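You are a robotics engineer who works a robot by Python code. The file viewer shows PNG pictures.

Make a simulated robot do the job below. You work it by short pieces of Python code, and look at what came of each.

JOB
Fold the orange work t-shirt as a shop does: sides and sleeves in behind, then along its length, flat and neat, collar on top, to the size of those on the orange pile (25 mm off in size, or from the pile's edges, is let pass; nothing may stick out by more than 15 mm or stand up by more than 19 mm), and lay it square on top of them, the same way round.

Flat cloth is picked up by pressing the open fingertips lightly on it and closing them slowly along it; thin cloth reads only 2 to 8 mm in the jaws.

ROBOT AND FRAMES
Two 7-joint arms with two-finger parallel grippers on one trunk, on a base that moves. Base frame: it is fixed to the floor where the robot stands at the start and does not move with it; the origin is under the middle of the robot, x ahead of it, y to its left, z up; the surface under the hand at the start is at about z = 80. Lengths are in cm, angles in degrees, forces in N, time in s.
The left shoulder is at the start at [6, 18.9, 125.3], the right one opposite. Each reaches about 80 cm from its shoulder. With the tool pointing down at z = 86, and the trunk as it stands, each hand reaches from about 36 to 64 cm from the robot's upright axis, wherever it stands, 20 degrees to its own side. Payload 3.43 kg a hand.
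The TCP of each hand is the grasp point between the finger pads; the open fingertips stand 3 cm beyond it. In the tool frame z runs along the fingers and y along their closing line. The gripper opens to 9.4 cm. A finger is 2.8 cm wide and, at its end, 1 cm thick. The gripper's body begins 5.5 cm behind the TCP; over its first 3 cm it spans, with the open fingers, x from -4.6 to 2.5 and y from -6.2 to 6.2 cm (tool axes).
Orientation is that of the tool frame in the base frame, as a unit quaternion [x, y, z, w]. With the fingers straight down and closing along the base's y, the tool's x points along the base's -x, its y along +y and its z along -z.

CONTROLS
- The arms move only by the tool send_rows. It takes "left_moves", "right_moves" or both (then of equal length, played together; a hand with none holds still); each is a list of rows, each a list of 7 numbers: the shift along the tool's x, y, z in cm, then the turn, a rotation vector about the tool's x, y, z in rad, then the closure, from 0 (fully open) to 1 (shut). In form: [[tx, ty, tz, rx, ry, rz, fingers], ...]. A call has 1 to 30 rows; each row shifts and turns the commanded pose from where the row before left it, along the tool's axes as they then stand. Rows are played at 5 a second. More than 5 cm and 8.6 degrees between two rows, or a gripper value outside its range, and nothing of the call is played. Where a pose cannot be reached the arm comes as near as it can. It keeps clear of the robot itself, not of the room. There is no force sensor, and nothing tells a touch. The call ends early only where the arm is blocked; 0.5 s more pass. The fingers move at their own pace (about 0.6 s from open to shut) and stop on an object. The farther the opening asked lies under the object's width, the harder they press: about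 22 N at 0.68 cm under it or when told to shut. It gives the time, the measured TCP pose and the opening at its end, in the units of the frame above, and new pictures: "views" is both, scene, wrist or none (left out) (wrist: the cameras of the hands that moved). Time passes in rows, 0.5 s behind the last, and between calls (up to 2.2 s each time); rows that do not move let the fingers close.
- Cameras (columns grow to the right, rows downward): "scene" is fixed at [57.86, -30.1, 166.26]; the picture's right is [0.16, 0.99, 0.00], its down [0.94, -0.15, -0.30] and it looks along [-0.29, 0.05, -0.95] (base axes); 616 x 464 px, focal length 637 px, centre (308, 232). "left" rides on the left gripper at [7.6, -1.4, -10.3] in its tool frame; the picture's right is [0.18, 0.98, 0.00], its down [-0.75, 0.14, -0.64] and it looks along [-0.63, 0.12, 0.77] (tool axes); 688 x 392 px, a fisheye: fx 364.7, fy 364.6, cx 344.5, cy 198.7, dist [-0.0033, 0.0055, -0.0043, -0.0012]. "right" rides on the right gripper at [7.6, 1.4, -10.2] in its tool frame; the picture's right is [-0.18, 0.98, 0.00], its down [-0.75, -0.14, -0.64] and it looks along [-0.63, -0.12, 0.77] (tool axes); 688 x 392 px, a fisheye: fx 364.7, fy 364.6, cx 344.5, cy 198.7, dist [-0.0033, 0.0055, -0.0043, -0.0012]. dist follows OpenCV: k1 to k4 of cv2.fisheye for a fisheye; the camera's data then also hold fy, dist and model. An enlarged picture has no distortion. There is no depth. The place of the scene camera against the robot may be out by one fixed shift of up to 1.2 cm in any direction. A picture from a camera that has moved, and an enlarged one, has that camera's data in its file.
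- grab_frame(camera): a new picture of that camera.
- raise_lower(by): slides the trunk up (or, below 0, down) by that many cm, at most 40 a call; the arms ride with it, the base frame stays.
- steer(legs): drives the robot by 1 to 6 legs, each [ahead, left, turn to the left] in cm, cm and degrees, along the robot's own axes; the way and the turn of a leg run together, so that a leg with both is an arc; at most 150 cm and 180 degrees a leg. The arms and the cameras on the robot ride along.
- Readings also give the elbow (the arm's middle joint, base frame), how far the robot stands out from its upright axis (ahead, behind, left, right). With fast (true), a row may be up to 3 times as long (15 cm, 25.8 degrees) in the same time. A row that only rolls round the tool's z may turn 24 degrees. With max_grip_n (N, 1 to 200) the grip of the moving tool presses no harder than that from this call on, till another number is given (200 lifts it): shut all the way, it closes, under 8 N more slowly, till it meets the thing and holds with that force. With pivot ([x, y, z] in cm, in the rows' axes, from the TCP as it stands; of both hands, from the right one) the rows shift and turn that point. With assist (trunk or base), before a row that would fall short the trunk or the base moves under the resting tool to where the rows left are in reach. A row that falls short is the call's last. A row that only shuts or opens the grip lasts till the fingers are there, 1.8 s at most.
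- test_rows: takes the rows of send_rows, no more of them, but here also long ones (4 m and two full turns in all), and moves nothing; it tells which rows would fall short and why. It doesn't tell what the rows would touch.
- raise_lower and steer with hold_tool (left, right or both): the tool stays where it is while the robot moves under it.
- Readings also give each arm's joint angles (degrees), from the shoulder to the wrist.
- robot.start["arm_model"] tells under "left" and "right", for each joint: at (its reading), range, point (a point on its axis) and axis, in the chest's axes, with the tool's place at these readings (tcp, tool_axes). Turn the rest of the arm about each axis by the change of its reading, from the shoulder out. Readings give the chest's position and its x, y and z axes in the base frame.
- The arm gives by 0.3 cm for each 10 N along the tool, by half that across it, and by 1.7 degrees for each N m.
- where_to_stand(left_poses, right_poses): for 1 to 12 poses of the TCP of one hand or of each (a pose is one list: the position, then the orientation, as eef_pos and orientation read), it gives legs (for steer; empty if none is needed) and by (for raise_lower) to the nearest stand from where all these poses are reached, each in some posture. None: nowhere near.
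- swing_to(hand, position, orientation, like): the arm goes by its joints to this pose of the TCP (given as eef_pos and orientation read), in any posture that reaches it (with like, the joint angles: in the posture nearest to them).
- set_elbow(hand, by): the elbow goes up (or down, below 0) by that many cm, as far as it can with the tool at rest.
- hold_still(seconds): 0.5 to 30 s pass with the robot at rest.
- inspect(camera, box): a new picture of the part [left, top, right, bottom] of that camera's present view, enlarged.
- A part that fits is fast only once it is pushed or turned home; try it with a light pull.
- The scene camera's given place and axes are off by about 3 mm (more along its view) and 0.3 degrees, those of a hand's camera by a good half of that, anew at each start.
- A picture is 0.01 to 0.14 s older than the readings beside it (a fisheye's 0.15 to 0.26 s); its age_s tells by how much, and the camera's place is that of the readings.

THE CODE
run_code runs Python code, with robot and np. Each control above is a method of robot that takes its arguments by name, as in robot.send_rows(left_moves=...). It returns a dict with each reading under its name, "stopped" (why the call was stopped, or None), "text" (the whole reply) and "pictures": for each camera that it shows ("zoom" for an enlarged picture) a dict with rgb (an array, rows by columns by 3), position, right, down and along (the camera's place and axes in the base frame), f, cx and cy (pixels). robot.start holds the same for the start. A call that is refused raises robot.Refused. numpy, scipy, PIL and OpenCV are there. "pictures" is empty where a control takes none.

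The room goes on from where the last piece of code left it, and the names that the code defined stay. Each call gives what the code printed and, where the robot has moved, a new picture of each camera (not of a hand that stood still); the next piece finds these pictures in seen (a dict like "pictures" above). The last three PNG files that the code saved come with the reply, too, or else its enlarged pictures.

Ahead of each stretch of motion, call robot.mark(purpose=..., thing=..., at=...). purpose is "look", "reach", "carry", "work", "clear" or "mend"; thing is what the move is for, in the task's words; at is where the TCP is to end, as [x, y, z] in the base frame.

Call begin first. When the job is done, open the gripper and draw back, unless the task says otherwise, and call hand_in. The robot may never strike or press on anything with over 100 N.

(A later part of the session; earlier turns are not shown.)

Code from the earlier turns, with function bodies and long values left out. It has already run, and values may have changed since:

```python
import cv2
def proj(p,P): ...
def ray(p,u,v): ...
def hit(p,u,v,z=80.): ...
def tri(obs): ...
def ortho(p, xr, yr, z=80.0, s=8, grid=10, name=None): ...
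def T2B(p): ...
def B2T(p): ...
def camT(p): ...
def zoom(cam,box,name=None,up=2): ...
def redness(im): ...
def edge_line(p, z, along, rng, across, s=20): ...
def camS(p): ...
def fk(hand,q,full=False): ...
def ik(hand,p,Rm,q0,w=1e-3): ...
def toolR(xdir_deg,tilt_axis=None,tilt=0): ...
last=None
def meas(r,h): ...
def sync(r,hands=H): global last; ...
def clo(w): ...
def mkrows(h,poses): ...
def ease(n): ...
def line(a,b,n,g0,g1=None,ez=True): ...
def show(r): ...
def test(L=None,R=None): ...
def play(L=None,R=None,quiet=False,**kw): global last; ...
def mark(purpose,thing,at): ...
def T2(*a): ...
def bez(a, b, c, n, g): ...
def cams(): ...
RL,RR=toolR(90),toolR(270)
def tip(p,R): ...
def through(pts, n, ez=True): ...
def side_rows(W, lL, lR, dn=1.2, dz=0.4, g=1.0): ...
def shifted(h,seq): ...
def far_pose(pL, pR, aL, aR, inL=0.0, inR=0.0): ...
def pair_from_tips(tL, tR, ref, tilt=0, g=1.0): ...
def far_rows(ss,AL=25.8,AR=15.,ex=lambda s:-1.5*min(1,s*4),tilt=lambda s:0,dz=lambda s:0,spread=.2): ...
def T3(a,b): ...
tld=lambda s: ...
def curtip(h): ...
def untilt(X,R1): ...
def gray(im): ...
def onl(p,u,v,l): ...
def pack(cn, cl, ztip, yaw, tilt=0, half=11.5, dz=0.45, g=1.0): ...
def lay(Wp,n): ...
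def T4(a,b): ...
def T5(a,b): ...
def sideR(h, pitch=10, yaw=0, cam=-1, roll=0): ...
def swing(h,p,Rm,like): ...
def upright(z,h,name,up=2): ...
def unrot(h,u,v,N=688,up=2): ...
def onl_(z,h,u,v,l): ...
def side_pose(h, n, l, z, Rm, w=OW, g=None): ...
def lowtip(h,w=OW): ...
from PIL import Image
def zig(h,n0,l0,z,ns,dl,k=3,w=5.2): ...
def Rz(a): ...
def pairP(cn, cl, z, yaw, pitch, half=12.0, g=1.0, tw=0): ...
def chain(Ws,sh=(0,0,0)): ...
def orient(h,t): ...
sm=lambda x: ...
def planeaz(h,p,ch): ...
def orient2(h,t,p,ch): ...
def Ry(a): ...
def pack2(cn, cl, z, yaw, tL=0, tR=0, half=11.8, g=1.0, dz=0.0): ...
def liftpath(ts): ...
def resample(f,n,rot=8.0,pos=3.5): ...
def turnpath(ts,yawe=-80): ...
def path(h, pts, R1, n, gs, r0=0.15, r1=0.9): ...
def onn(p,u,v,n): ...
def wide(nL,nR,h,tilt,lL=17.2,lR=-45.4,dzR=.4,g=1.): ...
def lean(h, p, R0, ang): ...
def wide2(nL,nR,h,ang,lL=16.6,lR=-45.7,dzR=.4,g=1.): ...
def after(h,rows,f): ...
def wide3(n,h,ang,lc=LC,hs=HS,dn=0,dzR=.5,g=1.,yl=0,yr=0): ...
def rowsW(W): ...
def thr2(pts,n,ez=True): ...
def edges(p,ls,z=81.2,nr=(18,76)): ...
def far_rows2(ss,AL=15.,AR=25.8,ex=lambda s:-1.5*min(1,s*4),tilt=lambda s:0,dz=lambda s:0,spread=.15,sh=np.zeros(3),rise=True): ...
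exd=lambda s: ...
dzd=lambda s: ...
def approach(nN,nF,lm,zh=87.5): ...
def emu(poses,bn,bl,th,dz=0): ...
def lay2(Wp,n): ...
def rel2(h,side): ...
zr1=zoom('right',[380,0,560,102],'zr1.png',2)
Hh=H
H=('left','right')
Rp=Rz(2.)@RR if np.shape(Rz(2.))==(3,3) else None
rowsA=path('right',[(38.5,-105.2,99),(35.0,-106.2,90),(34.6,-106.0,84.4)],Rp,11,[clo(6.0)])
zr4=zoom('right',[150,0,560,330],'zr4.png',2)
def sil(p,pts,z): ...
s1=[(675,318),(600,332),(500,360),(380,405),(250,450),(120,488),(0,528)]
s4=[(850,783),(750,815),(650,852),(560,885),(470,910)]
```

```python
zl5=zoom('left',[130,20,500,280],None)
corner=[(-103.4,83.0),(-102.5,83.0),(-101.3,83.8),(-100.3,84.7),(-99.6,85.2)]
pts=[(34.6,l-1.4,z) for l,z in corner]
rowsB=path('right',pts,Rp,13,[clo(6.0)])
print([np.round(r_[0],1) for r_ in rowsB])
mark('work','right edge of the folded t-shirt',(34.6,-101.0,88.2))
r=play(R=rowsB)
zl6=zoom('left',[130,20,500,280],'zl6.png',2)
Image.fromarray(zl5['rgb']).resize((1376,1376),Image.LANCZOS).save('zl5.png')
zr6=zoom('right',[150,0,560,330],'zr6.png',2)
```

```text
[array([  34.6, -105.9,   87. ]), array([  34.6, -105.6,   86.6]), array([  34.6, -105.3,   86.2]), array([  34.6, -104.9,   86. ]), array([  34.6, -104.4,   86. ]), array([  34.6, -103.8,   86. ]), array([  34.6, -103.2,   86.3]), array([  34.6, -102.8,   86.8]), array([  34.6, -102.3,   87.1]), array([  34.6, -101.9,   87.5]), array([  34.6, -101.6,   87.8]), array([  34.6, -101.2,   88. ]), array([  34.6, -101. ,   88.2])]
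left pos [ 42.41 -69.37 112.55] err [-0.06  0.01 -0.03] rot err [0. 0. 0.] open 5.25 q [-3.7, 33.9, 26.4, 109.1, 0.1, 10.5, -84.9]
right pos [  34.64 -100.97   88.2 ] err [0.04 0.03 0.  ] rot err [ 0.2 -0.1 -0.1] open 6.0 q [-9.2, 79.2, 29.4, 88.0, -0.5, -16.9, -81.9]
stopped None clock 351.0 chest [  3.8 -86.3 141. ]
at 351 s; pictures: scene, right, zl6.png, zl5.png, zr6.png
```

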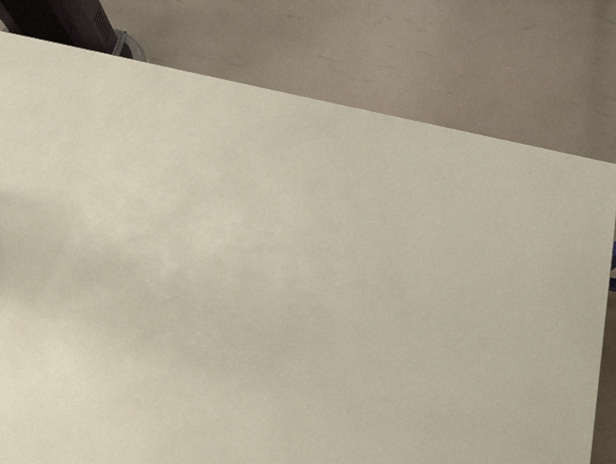

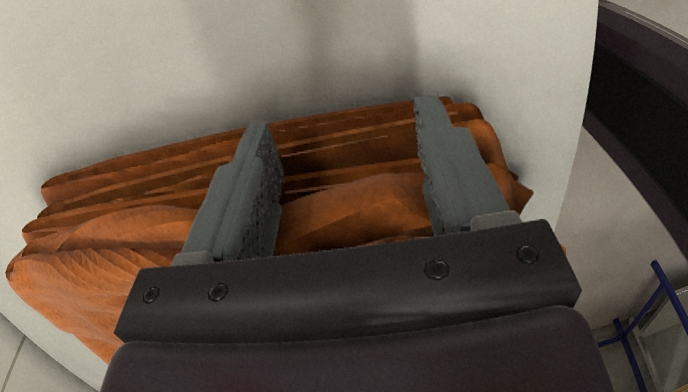

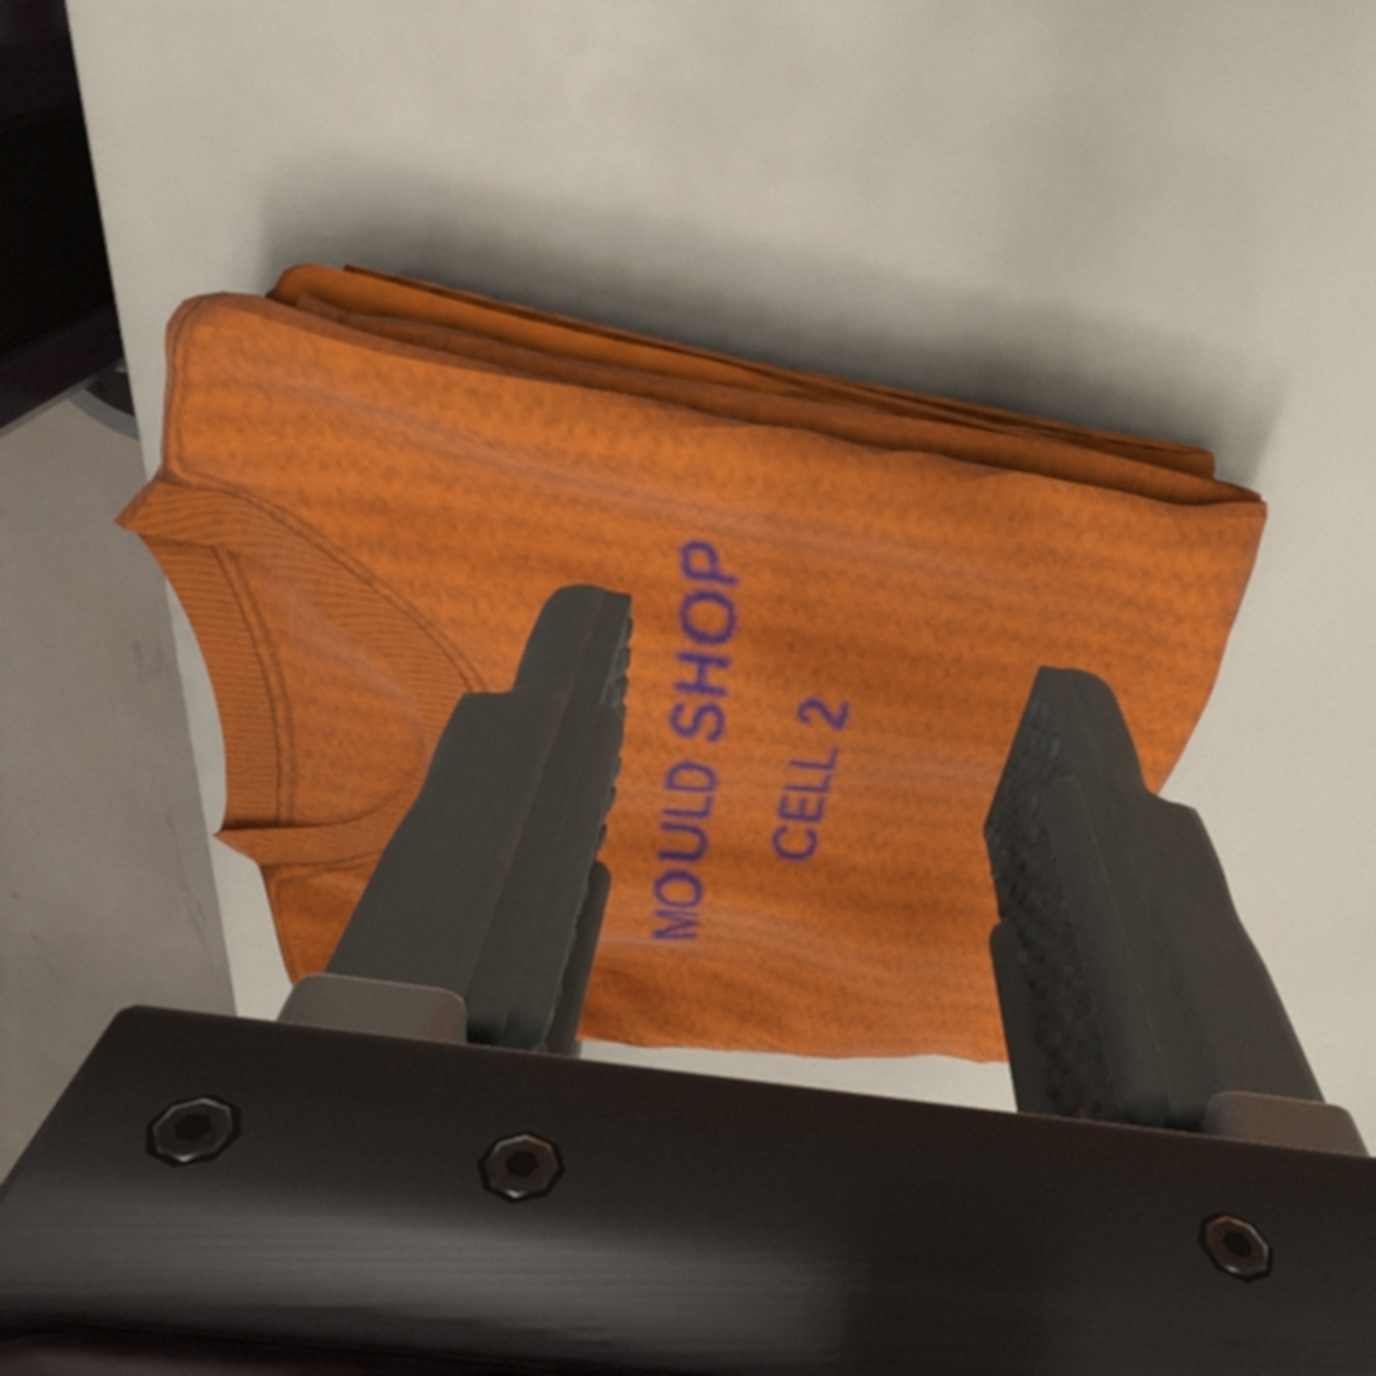

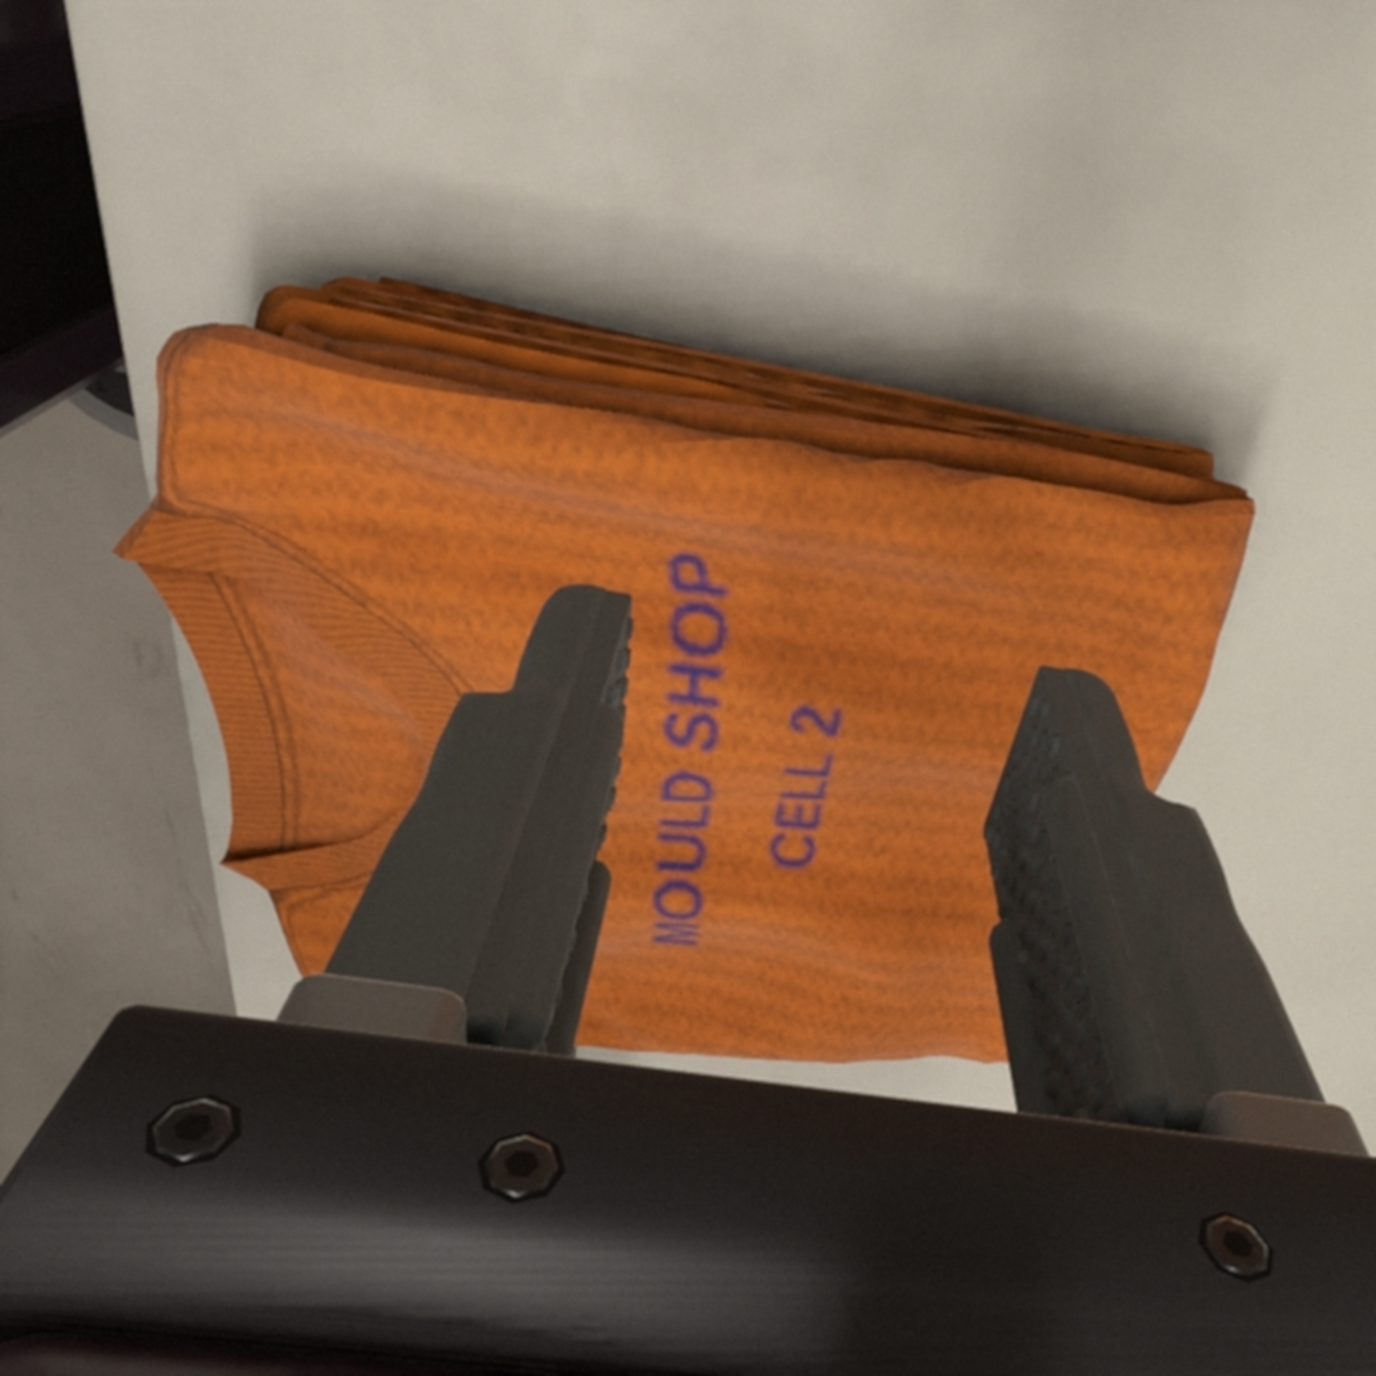

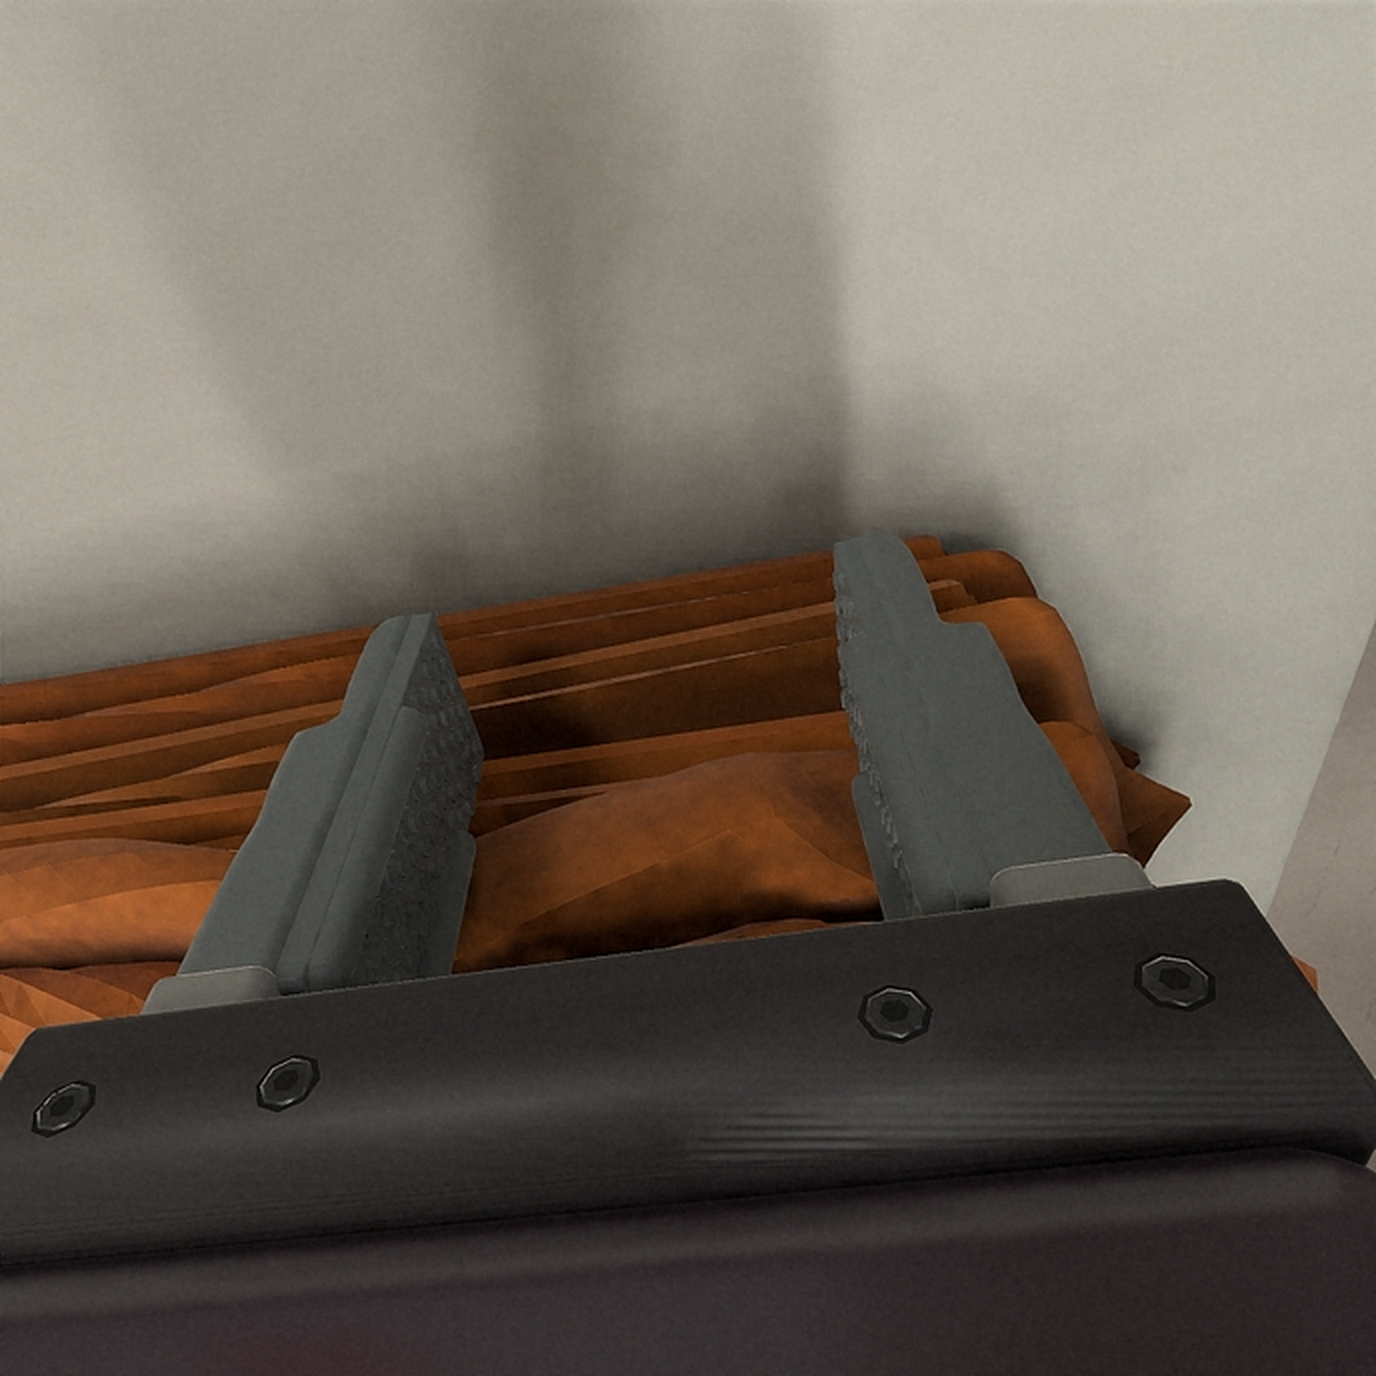

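```python
def mv(a,b,z): 
    A=hit(zl5,a[0]/2,a[1]/2,z); B=hit(zl6,b[0]/2,b[1]/2,z); return np.round(A[:2],1),np.round(B[:2],1),np.round((B-A)[:2],2)
print('pile top near-left',mv((288,286),(305,264),85))
print('pile far-left',mv((1212,452),(1213,452),83))
print('my shoulder L',mv((215,323),(228,292),88))
print('my hem L',mv((292,324),(305,296),86.3))
print('neck L',mv((113,551),(115,520),88.4))
print('neck R',mv((221,861),(213,833),87.2))
print('fold L',mv((1253,500),(1266,503),87.5))
Hh(zr6,{'bulge':(760,755),'bulge2':(640,780),'hemfar':(100,840),'top shirt lower':(650,752),'top shirt lower2':(490,772),'top sh upper':(520,798),'mid lower':(650,650),'mid upper':(650,675),'bottom':(650,585),'topsh corner':(1070,722),'midcorner':(1030,598),'botcorner':(1000,550)},(80.3,81,82,83,84,85,86))
```

```text
pile top near-left (array([ 26.5, -72.7]), array([ 27.1, -72. ]), array([0.55, 0.74]))
pile far-left (array([ 57. , -71.9]), array([ 57. , -71.9]), array([0.02, 0.02]))
my shoulder L (array([ 25.5, -73.3]), array([ 26. , -72.4]), array([0.46, 0.93]))
my hem L (array([ 27. , -73.4]), array([ 27.5, -72.5]), array([0.44, 0.89]))
neck L (array([ 21.6, -80.9]), array([ 21.9, -79.8]), array([0.25, 1.11]))
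neck R (array([ 22.8, -94.7]), array([ 22.7, -93.2]), array([-0.13,  1.46]))
fold L (array([ 57.1, -71.9]), array([ 57.6, -71.8]), array([0.44, 0.02]))
bulge [(80.3, 32.8, -95.1), (81, 32.8, -95.7), (82, 32.8, -96.4), (83, 32.8, -97.2), (84, 32.9, -97.9), (85, 32.9, -98.7), (86, 33.0, -99.4)]
bulge2 [(80.3, 35.6, -94.8), (81, 35.5, -95.4), (82, 35.4, -96.1), (83, 35.3, -96.9), (84, 35.2, -97.7), (85, 35.0, -98.4), (86, 34.9, -99.2)]
hemfar [(80.3, 49.3, -95.0), (81, 48.7, -95.6), (82, 47.8, -96.3), (83, 46.9, -97.1), (84, 46.1, -97.8), (85, 45.2, -98.6), (86, 44.3, -99.3)]
top shirt lower [(80.3, 35.3, -95.6), (81, 35.2, -96.1), (82, 35.1, -96.8), (83, 35.0, -97.6), (84, 34.9, -98.3), (85, 34.8, -99.0), (86, 34.7, -99.7)]
top shirt lower2 [(80.3, 39.1, -95.6), (81, 38.9, -96.1), (82, 38.6, -96.8), (83, 38.2, -97.6), (84, 37.9, -98.3), (85, 37.6, -99.0), (86, 37.3, -99.7)]
top sh upper [(80.3, 38.6, -94.7), (81, 38.4, -95.3), (82, 38.1, -96.1), (83, 37.8, -96.8), (84, 37.5, -97.6), (85, 37.2, -98.4), (86, 36.9, -99.1)]
mid lower [(80.3, 34.9, -98.3), (81, 34.8, -98.7), (82, 34.7, -99.3), (83, 34.7, -99.8), (84, 34.6, -100.4), (85, 34.5, -101.0), (86, 34.4, -101.6)]
mid upper [(80.3, 35.0, -97.7), (81, 34.9, -98.1), (82, 34.8, -98.7), (83, 34.7, -99.3), (84, 34.6, -99.9), (85, 34.6, -100.5), (86, 34.5, -101.2)]
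bottom [(80.3, 34.6, -99.8), (81, 34.6, -100.1), (82, 34.5, -100.6), (83, 34.5, -101.1), (84, 34.4, -101.6), (85, 34.3, -102.1), (86, 34.3, -102.6)]
topsh corner [(80.3, 25.7, -95.0), (81, 26.0, -95.5), (82, 26.5, -96.3), (83, 26.9, -97.0), (84, 27.3, -97.8), (85, 27.7, -98.6), (86, 28.2, -99.3)]
midcorner [(80.3, 27.0, -98.3), (81, 27.2, -98.7), (82, 27.6, -99.3), (83, 27.9, -99.9), (84, 28.3, -100.4), (85, 28.6, -101.0), (86, 29.0, -101.6)]
botcorner [(80.3, 27.7, -99.5), (81, 27.9, -99.8), (82, 28.2, -100.3), (83, 28.5, -100.8), (84, 28.8, -101.4), (85, 29.2, -101.9), (86, 29.5, -102.4)]
at 351 s; pictures: none, as the robot has not moved
```

```python
def allpics():
    out={}
    for k,v in list(globals().items()):
        if isinstance(v,dict):
            if 'rgb' in v and 'position' in v: out[k]=v
            else:
                for kk,vv in v.items():
                    if isinstance(vv,dict) and 'rgb' in vv and 'position' in vv and k!='seen': out[f'{k}.{kk}']=vv
    return out
AP=allpics()
cpt=np.array([41,-86,85.])
for k,p in AP.items():
    try:
        uv=proj(p,cpt); h_,w_=p['rgb'].shape[:2]
        if -50<uv[0]<w_+50 and -50<uv[1]<h_+50: print(k,np.round(p['position'],1),np.round(uv),round(p['f']),p['rgb'].shape)
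    except Exception as e: pass
```

```text
P0.right [ 16.9 -31.9 116.4] [ 45. 232.] 365 (392, 688, 3)
P1.right [ 15.6 -56.1 116.4] [157. 226.] 365 (392, 688, 3)
z1 [ 15.6 -56.1 116.4] [441. 451.] 556 (688, 688, 3)
zl [ 40.9 -61.7 122.7] [282. 399.] 438 (688, 688, 3)
z2 [ 25.7 -55.9 116.4] [367. 410.] 487 (688, 688, 3)
z3 [ 33.4 -55.4 116.2] [343. 308.] 424 (688, 688, 3)
P3.right [ 33.4 -55.4 116.2] [ 86. 108.] 365 (392, 688, 3)
P3.left [ 33.7  -9.3 114.2] [-25. 229.] 365 (392, 688, 3)
zr [  41.8 -109.2  123.3] [397. 384.] 438 (688, 688, 3)
P6.left [ 52.3  14.9 117.8] [217. 398.] 365 (392, 688, 3)
C.left [ 47.4 -71.4 114.4] [298. 103.] 365 (392, 688, 3)
C.right [  48.3 -100.9  115. ] [392. 105.] 365 (392, 688, 3)
z6 [  41.7 -109.2  123.2] [379. 389.] 466 (688, 688, 3)
z7 [ 40.4 -62.  122.7] [303. 397.] 466 (688, 688, 3)
C6.right [ 21.6 -23.  130.5] [ 47. 171.] 365 (392, 688, 3)
C6.left [ 59.7 -22.9 130.1] [646. 169.] 365 (392, 688, 3)
zp [ 21.6 -23.  130.5] [312. 398.] 690 (688, 688, 3)
zq [ 59.7 -22.9 130.1] [353. 450.] 721 (688, 688, 3)
C7.left [ 26.5  -7.3 133.8] [355. 328.] 365 (392, 688, 3)
C8.right [  22.5 -104.   134.2] [192. 112.] 365 (392, 688, 3)
C8.left [ 20.7 -65.8 133.8] [489. 135.] 365 (392, 688, 3)
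C9.right [  48.7 -105.5  114.9] [401. 146.] 365 (392, 688, 3)
C9.left [ 47.8 -67.2 114.5] [288. 140.] 365 (392, 688, 3)
C10.right [  41.7 -109.2  123.2] [381. 141.] 365 (392, 688, 3)
C10.left [ 40.4 -62.  122.7] [305. 148.] 365 (392, 688, 3)
zR10 [  41.7 -109.2  123.2] [379. 389.] 466 (688, 688, 3)
zL10 [ 40.4 -62.  122.7] [303. 397.] 466 (688, 688, 3)
zc [  41.7 -109.2  123.2] [392. 507.] 606 (688, 688, 3)
zd [ 40.4 -62.  122.7] [326. 517.] 583 (688, 688, 3)
C11.right [  63.1 -116.2  113.4] [572. 120.] 365 (392, 688, 3)
C11.left [ 61.3 -55.8 112.9] [113. 124.] 365 (392, 688, 3)
zL11 [ 61.2 -55.9  91.1] [432. 487.] 778 (688, 688, 3)
zR11 [  63.1 -116.1   91.4] [255. 469.] 777 (688, 688, 3)
zL12 [ 61.5 -62.2  91.2] [388. 573.] 778 (688, 688, 3)
zR12 [  64.  -109.5   91.4] [297. 571.] 777 (688, 688, 3)
zL13 [ 61.5 -62.5  91.8] [371. 574.] 778 (688, 688, 3)
zR13 [  64.  -109.5   91.4] [297. 571.] 777 (688, 688, 3)
CL [ 26.6 -19.3 101.3] [354. 432.] 365 (392, 688, 3)
C12.left [ 24.4 -71.6 134.7] [464.  83.] 365 (392, 688, 3)
C12.right [  25.3 -101.1  135.3] [225.  77.] 365 (392, 688, 3)
zr2 [  41.8 -109.2  123.3] [646. 639.] 1063 (688, 688, 3)
gl [ 40.9 -61.7 122.7] [303. 150.] 365 (392, 688, 3)
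gr [  41.8 -109.2  123.3] [381. 138.] 365 (392, 688, 3)
g [  41.8 -109.2  123.3] [381. 138.] 365 (392, 688, 3)
zr1 [  41.8 -109.2  123.3] [ -0. 677.] 1036 (688, 688, 3)
zl1 [ 40.9 -61.7 122.7] [616. 633.] 970 (688, 688, 3)
zl3 [ 40.9 -61.7 122.7] [596. 134.] 1229 (688, 688, 3)
zr4 [  33.4 -113.7   97.4] [265. 645.] 480 (688, 688, 3)
zl5 [ 40.7 -61.8 122.8] [349. 368.] 556 (688, 688, 3)
zl6 [ 40.7 -61.8 122.8] [349. 368.] 556 (688, 688, 3)
zr6 [  33.4 -108.7   98.3] [245. 587.] 480 (688, 688, 3)
at 351 s; pictures: none, as the robot has not moved
```

```python
ims=[]
for k in ('C12.left','C12.right','C8.left','C8.right'):
    ims.append(ortho(AP[k],(18,64),(-106,-66),84.5,10,5))
Image.fromarray(np.hstack(ims)).save('o1.png')
ims=[]
for k in ('z1','z2','z3','zp'):
    ims.append(ortho(AP[k],(18,64),(-106,-66),84.5,10,5))
Image.fromarray(np.hstack(ims)).save('o2.png')
```

```text
at 351 s; pictures: o1.png, o2.png
```

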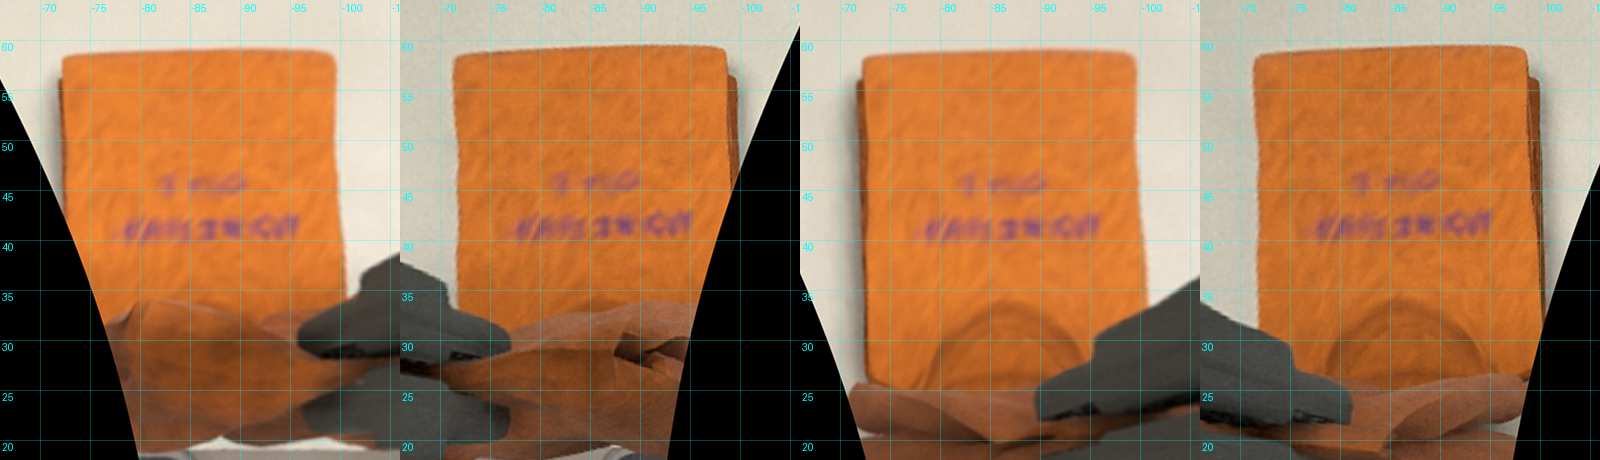

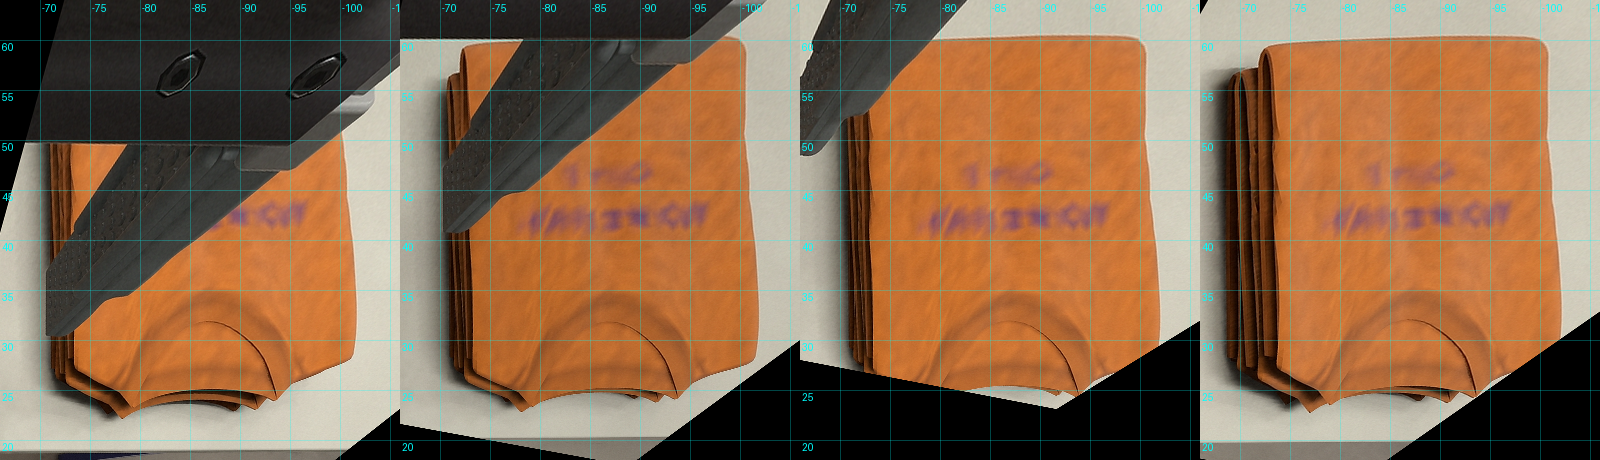

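```python
pts=[(34.6,-101.05,85.7),(34.6,-100.8,86.05),(34.6,-100.2,86.1)]
rowsC=path('right',pts,Rp,6,[clo(6.0)])
mark('work','right edge of the folded t-shirt',(34.6,-100.2,89.1))
r=play(R=rowsC)
zl7=zoom('left',[130,20,500,280],'zl7.png',2)
zr7=zoom('right',[150,0,560,330],'zr7.png',2)
def track(a,b,u,v,z,w=14):
    A=cv2.cvtColor(a['rgb'],cv2.COLOR_RGB2GRAY).astype(np.float32);B=cv2.cvtColor(b['rgb'],cv2.COLOR_RGB2GRAY).astype(np.float32)
    p0=np.array([[[u/2,v/2]]],np.float32)
    p1,st,e=cv2.calcOpticalFlowPyrLK(A.astype(np.uint8),B.astype(np.uint8),p0,None,winSize=(w,w),maxLevel=2)
    X=hit(a,u/2,v/2,z);Y=hit(b,*p1[0,0],z); return np.round(p1[0,0]*2),np.round(Y[:2],1),np.round((Y-X)[:2],2)
for nm,(u,v,z) in {'pile top near-left':(298,266,85),'shoulder':(215,295,88),'hem':(305,298,86.3),'neckL':(118,520,88.4),'neckR':(218,834,87.2),'foldL':(1263,505,87.5)}.items(): print(nm,track(zl6,zl7,u,v,z))
```

```text
left pos [ 42.41 -69.38 112.55] err [-0.07 -0.01 -0.03] rot err [0. 0. 0.] open 5.25 q [-3.7, 33.9, 26.4, 109.0, 0.1, 10.5, -84.9]
right pos [  34.61 -100.24   89.16] err [ 0.01 -0.04  0.06] rot err [ 0.2 -0.1 -0.2] open 6.0 q [-10.9, 77.2, 29.8, 89.7, -0.4, -17.0, -80.2]
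stopped None clock 352.5 chest [  3.8 -86.4 141. ]
pile top near-left (array([301., 255.], dtype=float32), array([ 26.9, -71.8]), array([0.1 , 0.31]))
shoulder (array([215., 286.], dtype=float32), array([ 25.6, -72.3]), array([0.04, 0.25]))
hem (array([308., 290.], dtype=float32), array([ 27.5, -72.3]), array([0.09, 0.25]))
neckL (array([116., 514.], dtype=float32), array([ 21.9, -79.6]), array([-0.02,  0.2 ]))
neckR (array([218., 827.], dtype=float32), array([ 22.9, -92.9]), array([0.02, 0.39]))
foldL (array([1267.,  502.], dtype=float32), array([ 57.6, -71.8]), array([0.07, 0.11]))
at 353 s; pictures: scene, right, zl7.png, zr7.png
```

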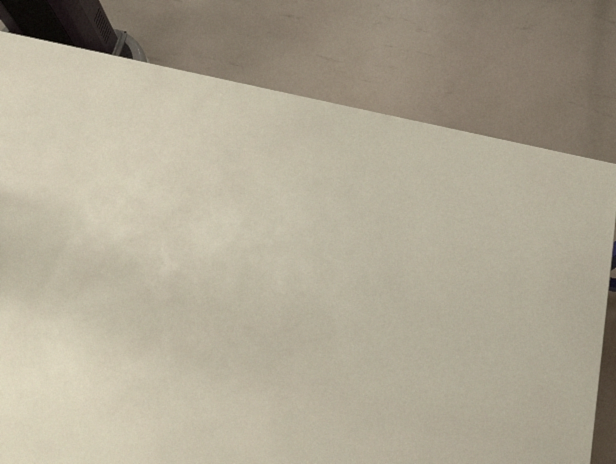

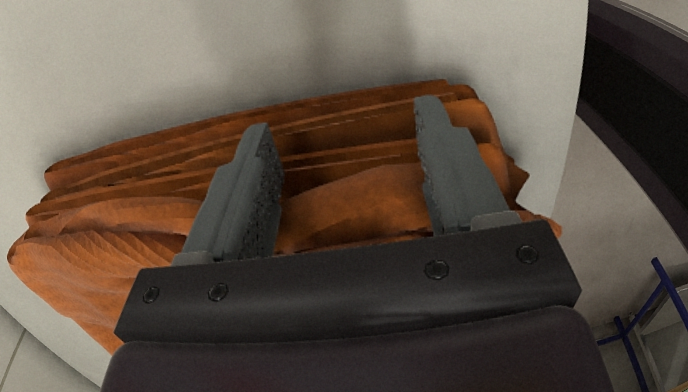

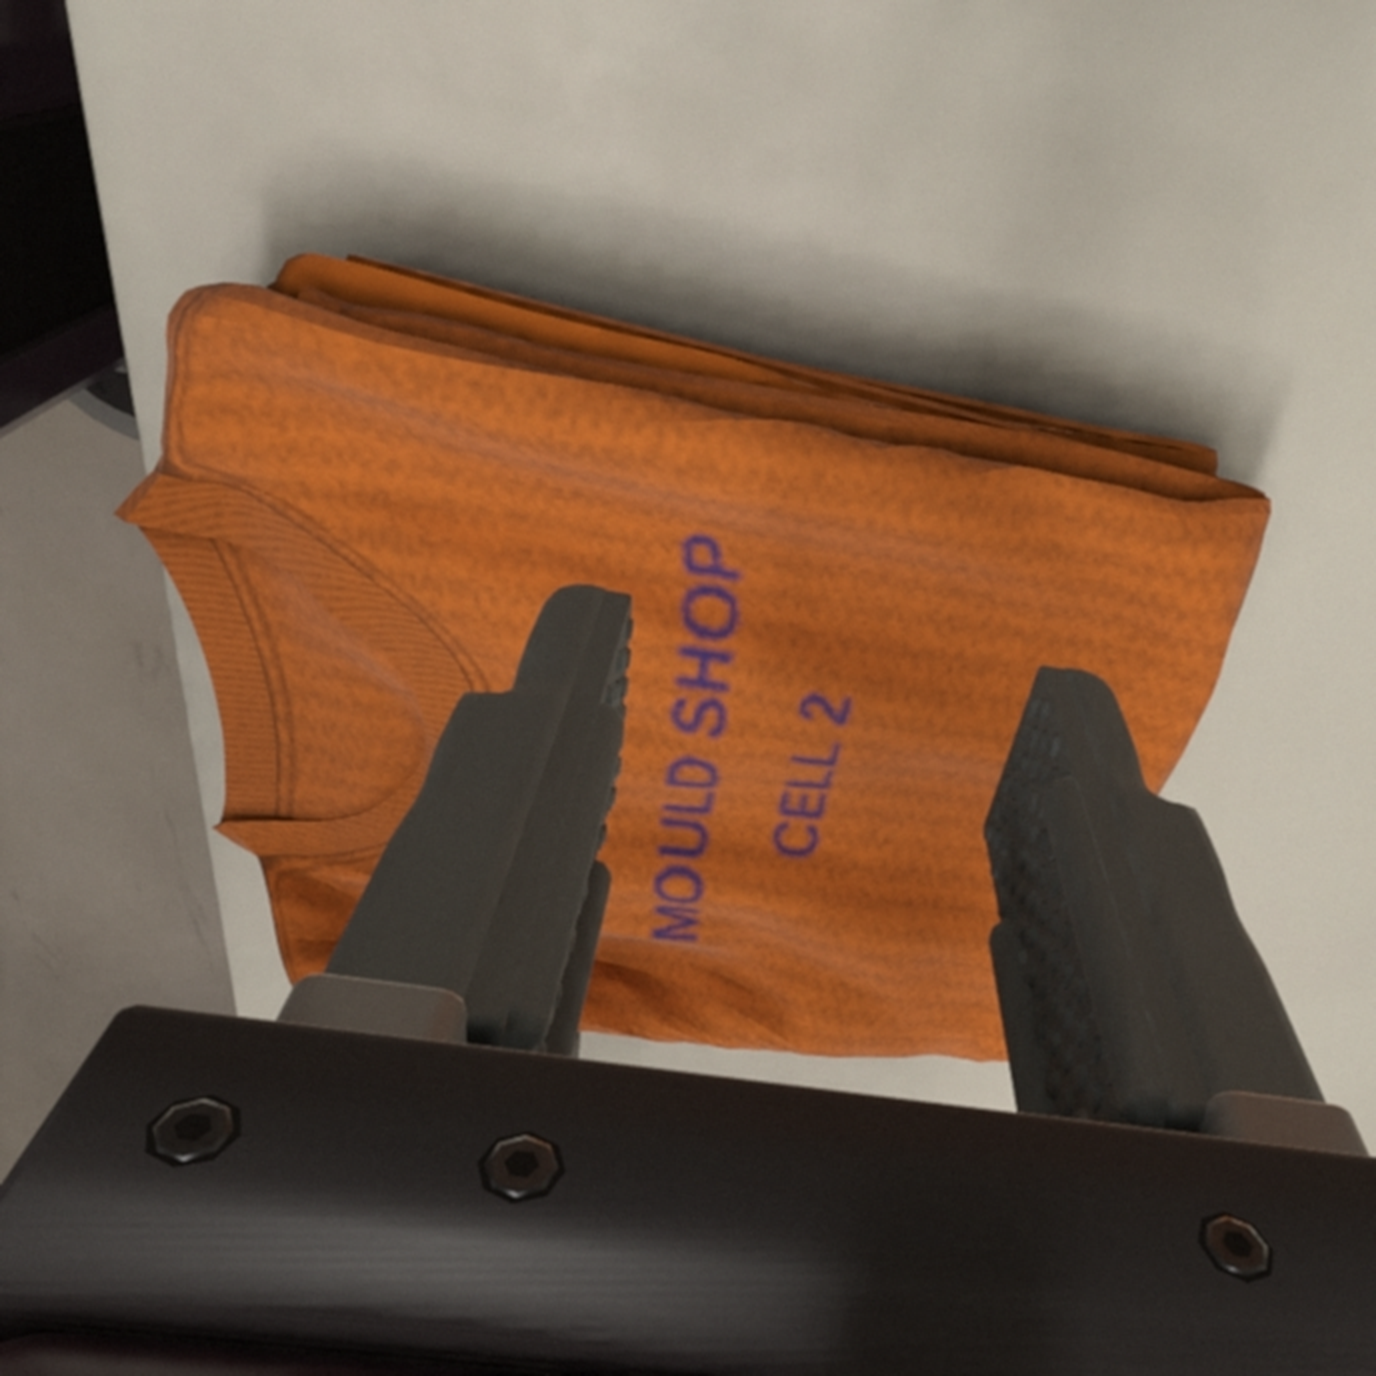

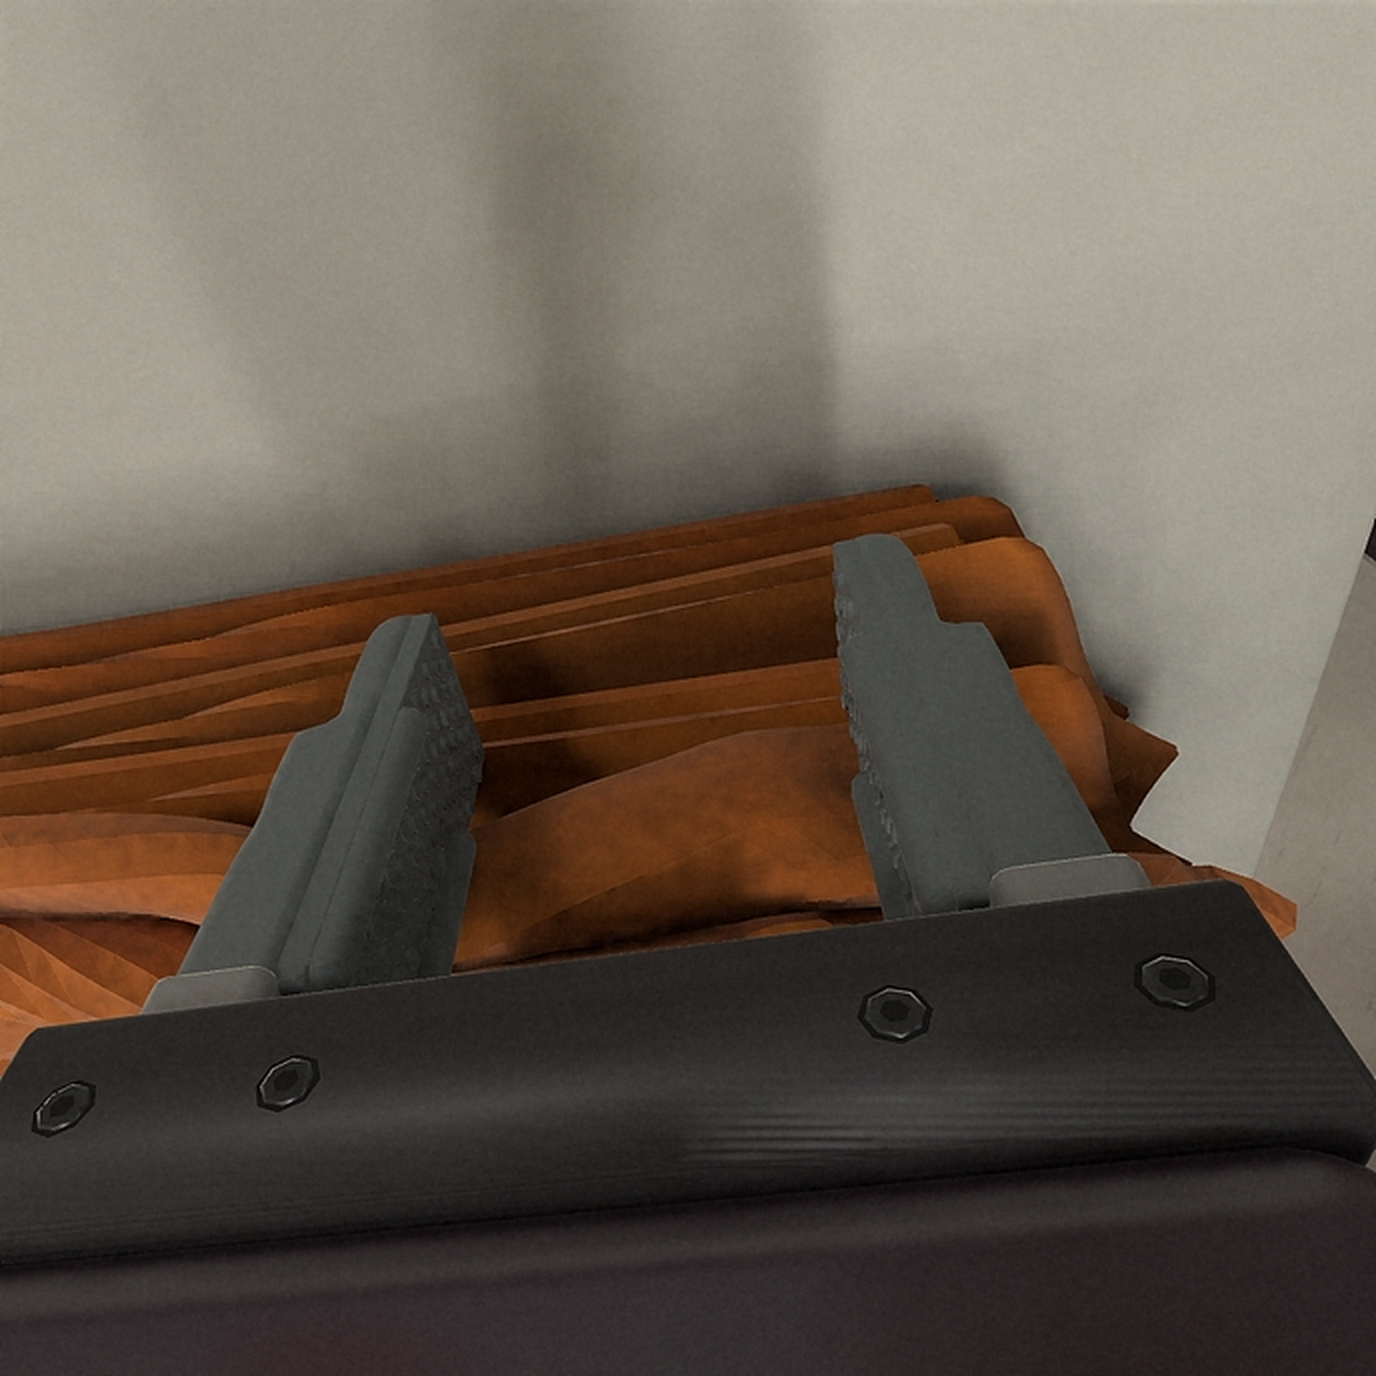

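```python
pts=[(34.6,-101.5,85.8),(34.6,-103.5,85.5),(34.6,-106.0,86.0)]
rowsD=path('right',pts,Rp,9,[clo(6.0)])
mark('clear','right edge of the folded t-shirt',(34.6,-106.0,89.0))
r=play(R=rowsD)
zl8=zoom('left',[130,20,500,280],'zl8.png',2)
zr8=zoom('right',[150,0,560,330],'zr8.png',2)
for nm,(u,v,z) in {'pile top near-left':(301,256,85),'shoulder':(215,286,88),'hem':(308,290,86.3),'neckL':(118,514,88.4),'neckR':(218,828,87.2),'foldL':(1266,502,87.5)}.items(): print(nm,track(zl7,zl8,u,v,z))
```

```text
left pos [ 42.42 -69.36 112.55] err [-0.05  0.01 -0.03] rot err [0. 0. 0.] open 5.25 q [-3.7, 33.9, 26.4, 109.1, 0.1, 10.5, -84.9]
right pos [  34.7  -105.94   88.84] err [ 0.1   0.06 -0.16] rot err [ 0.4 -0.1 -0. ] open 6.0 q [2.2, 77.5, 30.5, 89.3, -1.0, -17.4, -93.0]
stopped None clock 355.8 chest [  3.8 -86.4 141. ]
pile top near-left (array([-26., 648.], dtype=float32), array([ 13.9, -87.9]), array([-13.02, -16.14]))
shoulder (array([220., 287.], dtype=float32), array([ 25.8, -72.3]), array([0.14, 0.01]))
hem (array([308., 290.], dtype=float32), array([ 27.6, -72.3]), array([0.01, 0.02]))
neckL (array([558., 371.], dtype=float32), array([ 35.2, -72.4]), array([13.26,  7.22]))
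neckR (array([217., 834.], dtype=float32), array([ 22.8, -93.3]), array([-0.08, -0.35]))
foldL (array([1264.,  500.], dtype=float32), array([ 57.5, -71.8]), array([-0.07,  0.05]))
at 356 s; pictures: scene, right, zl8.png, zr8.png
```

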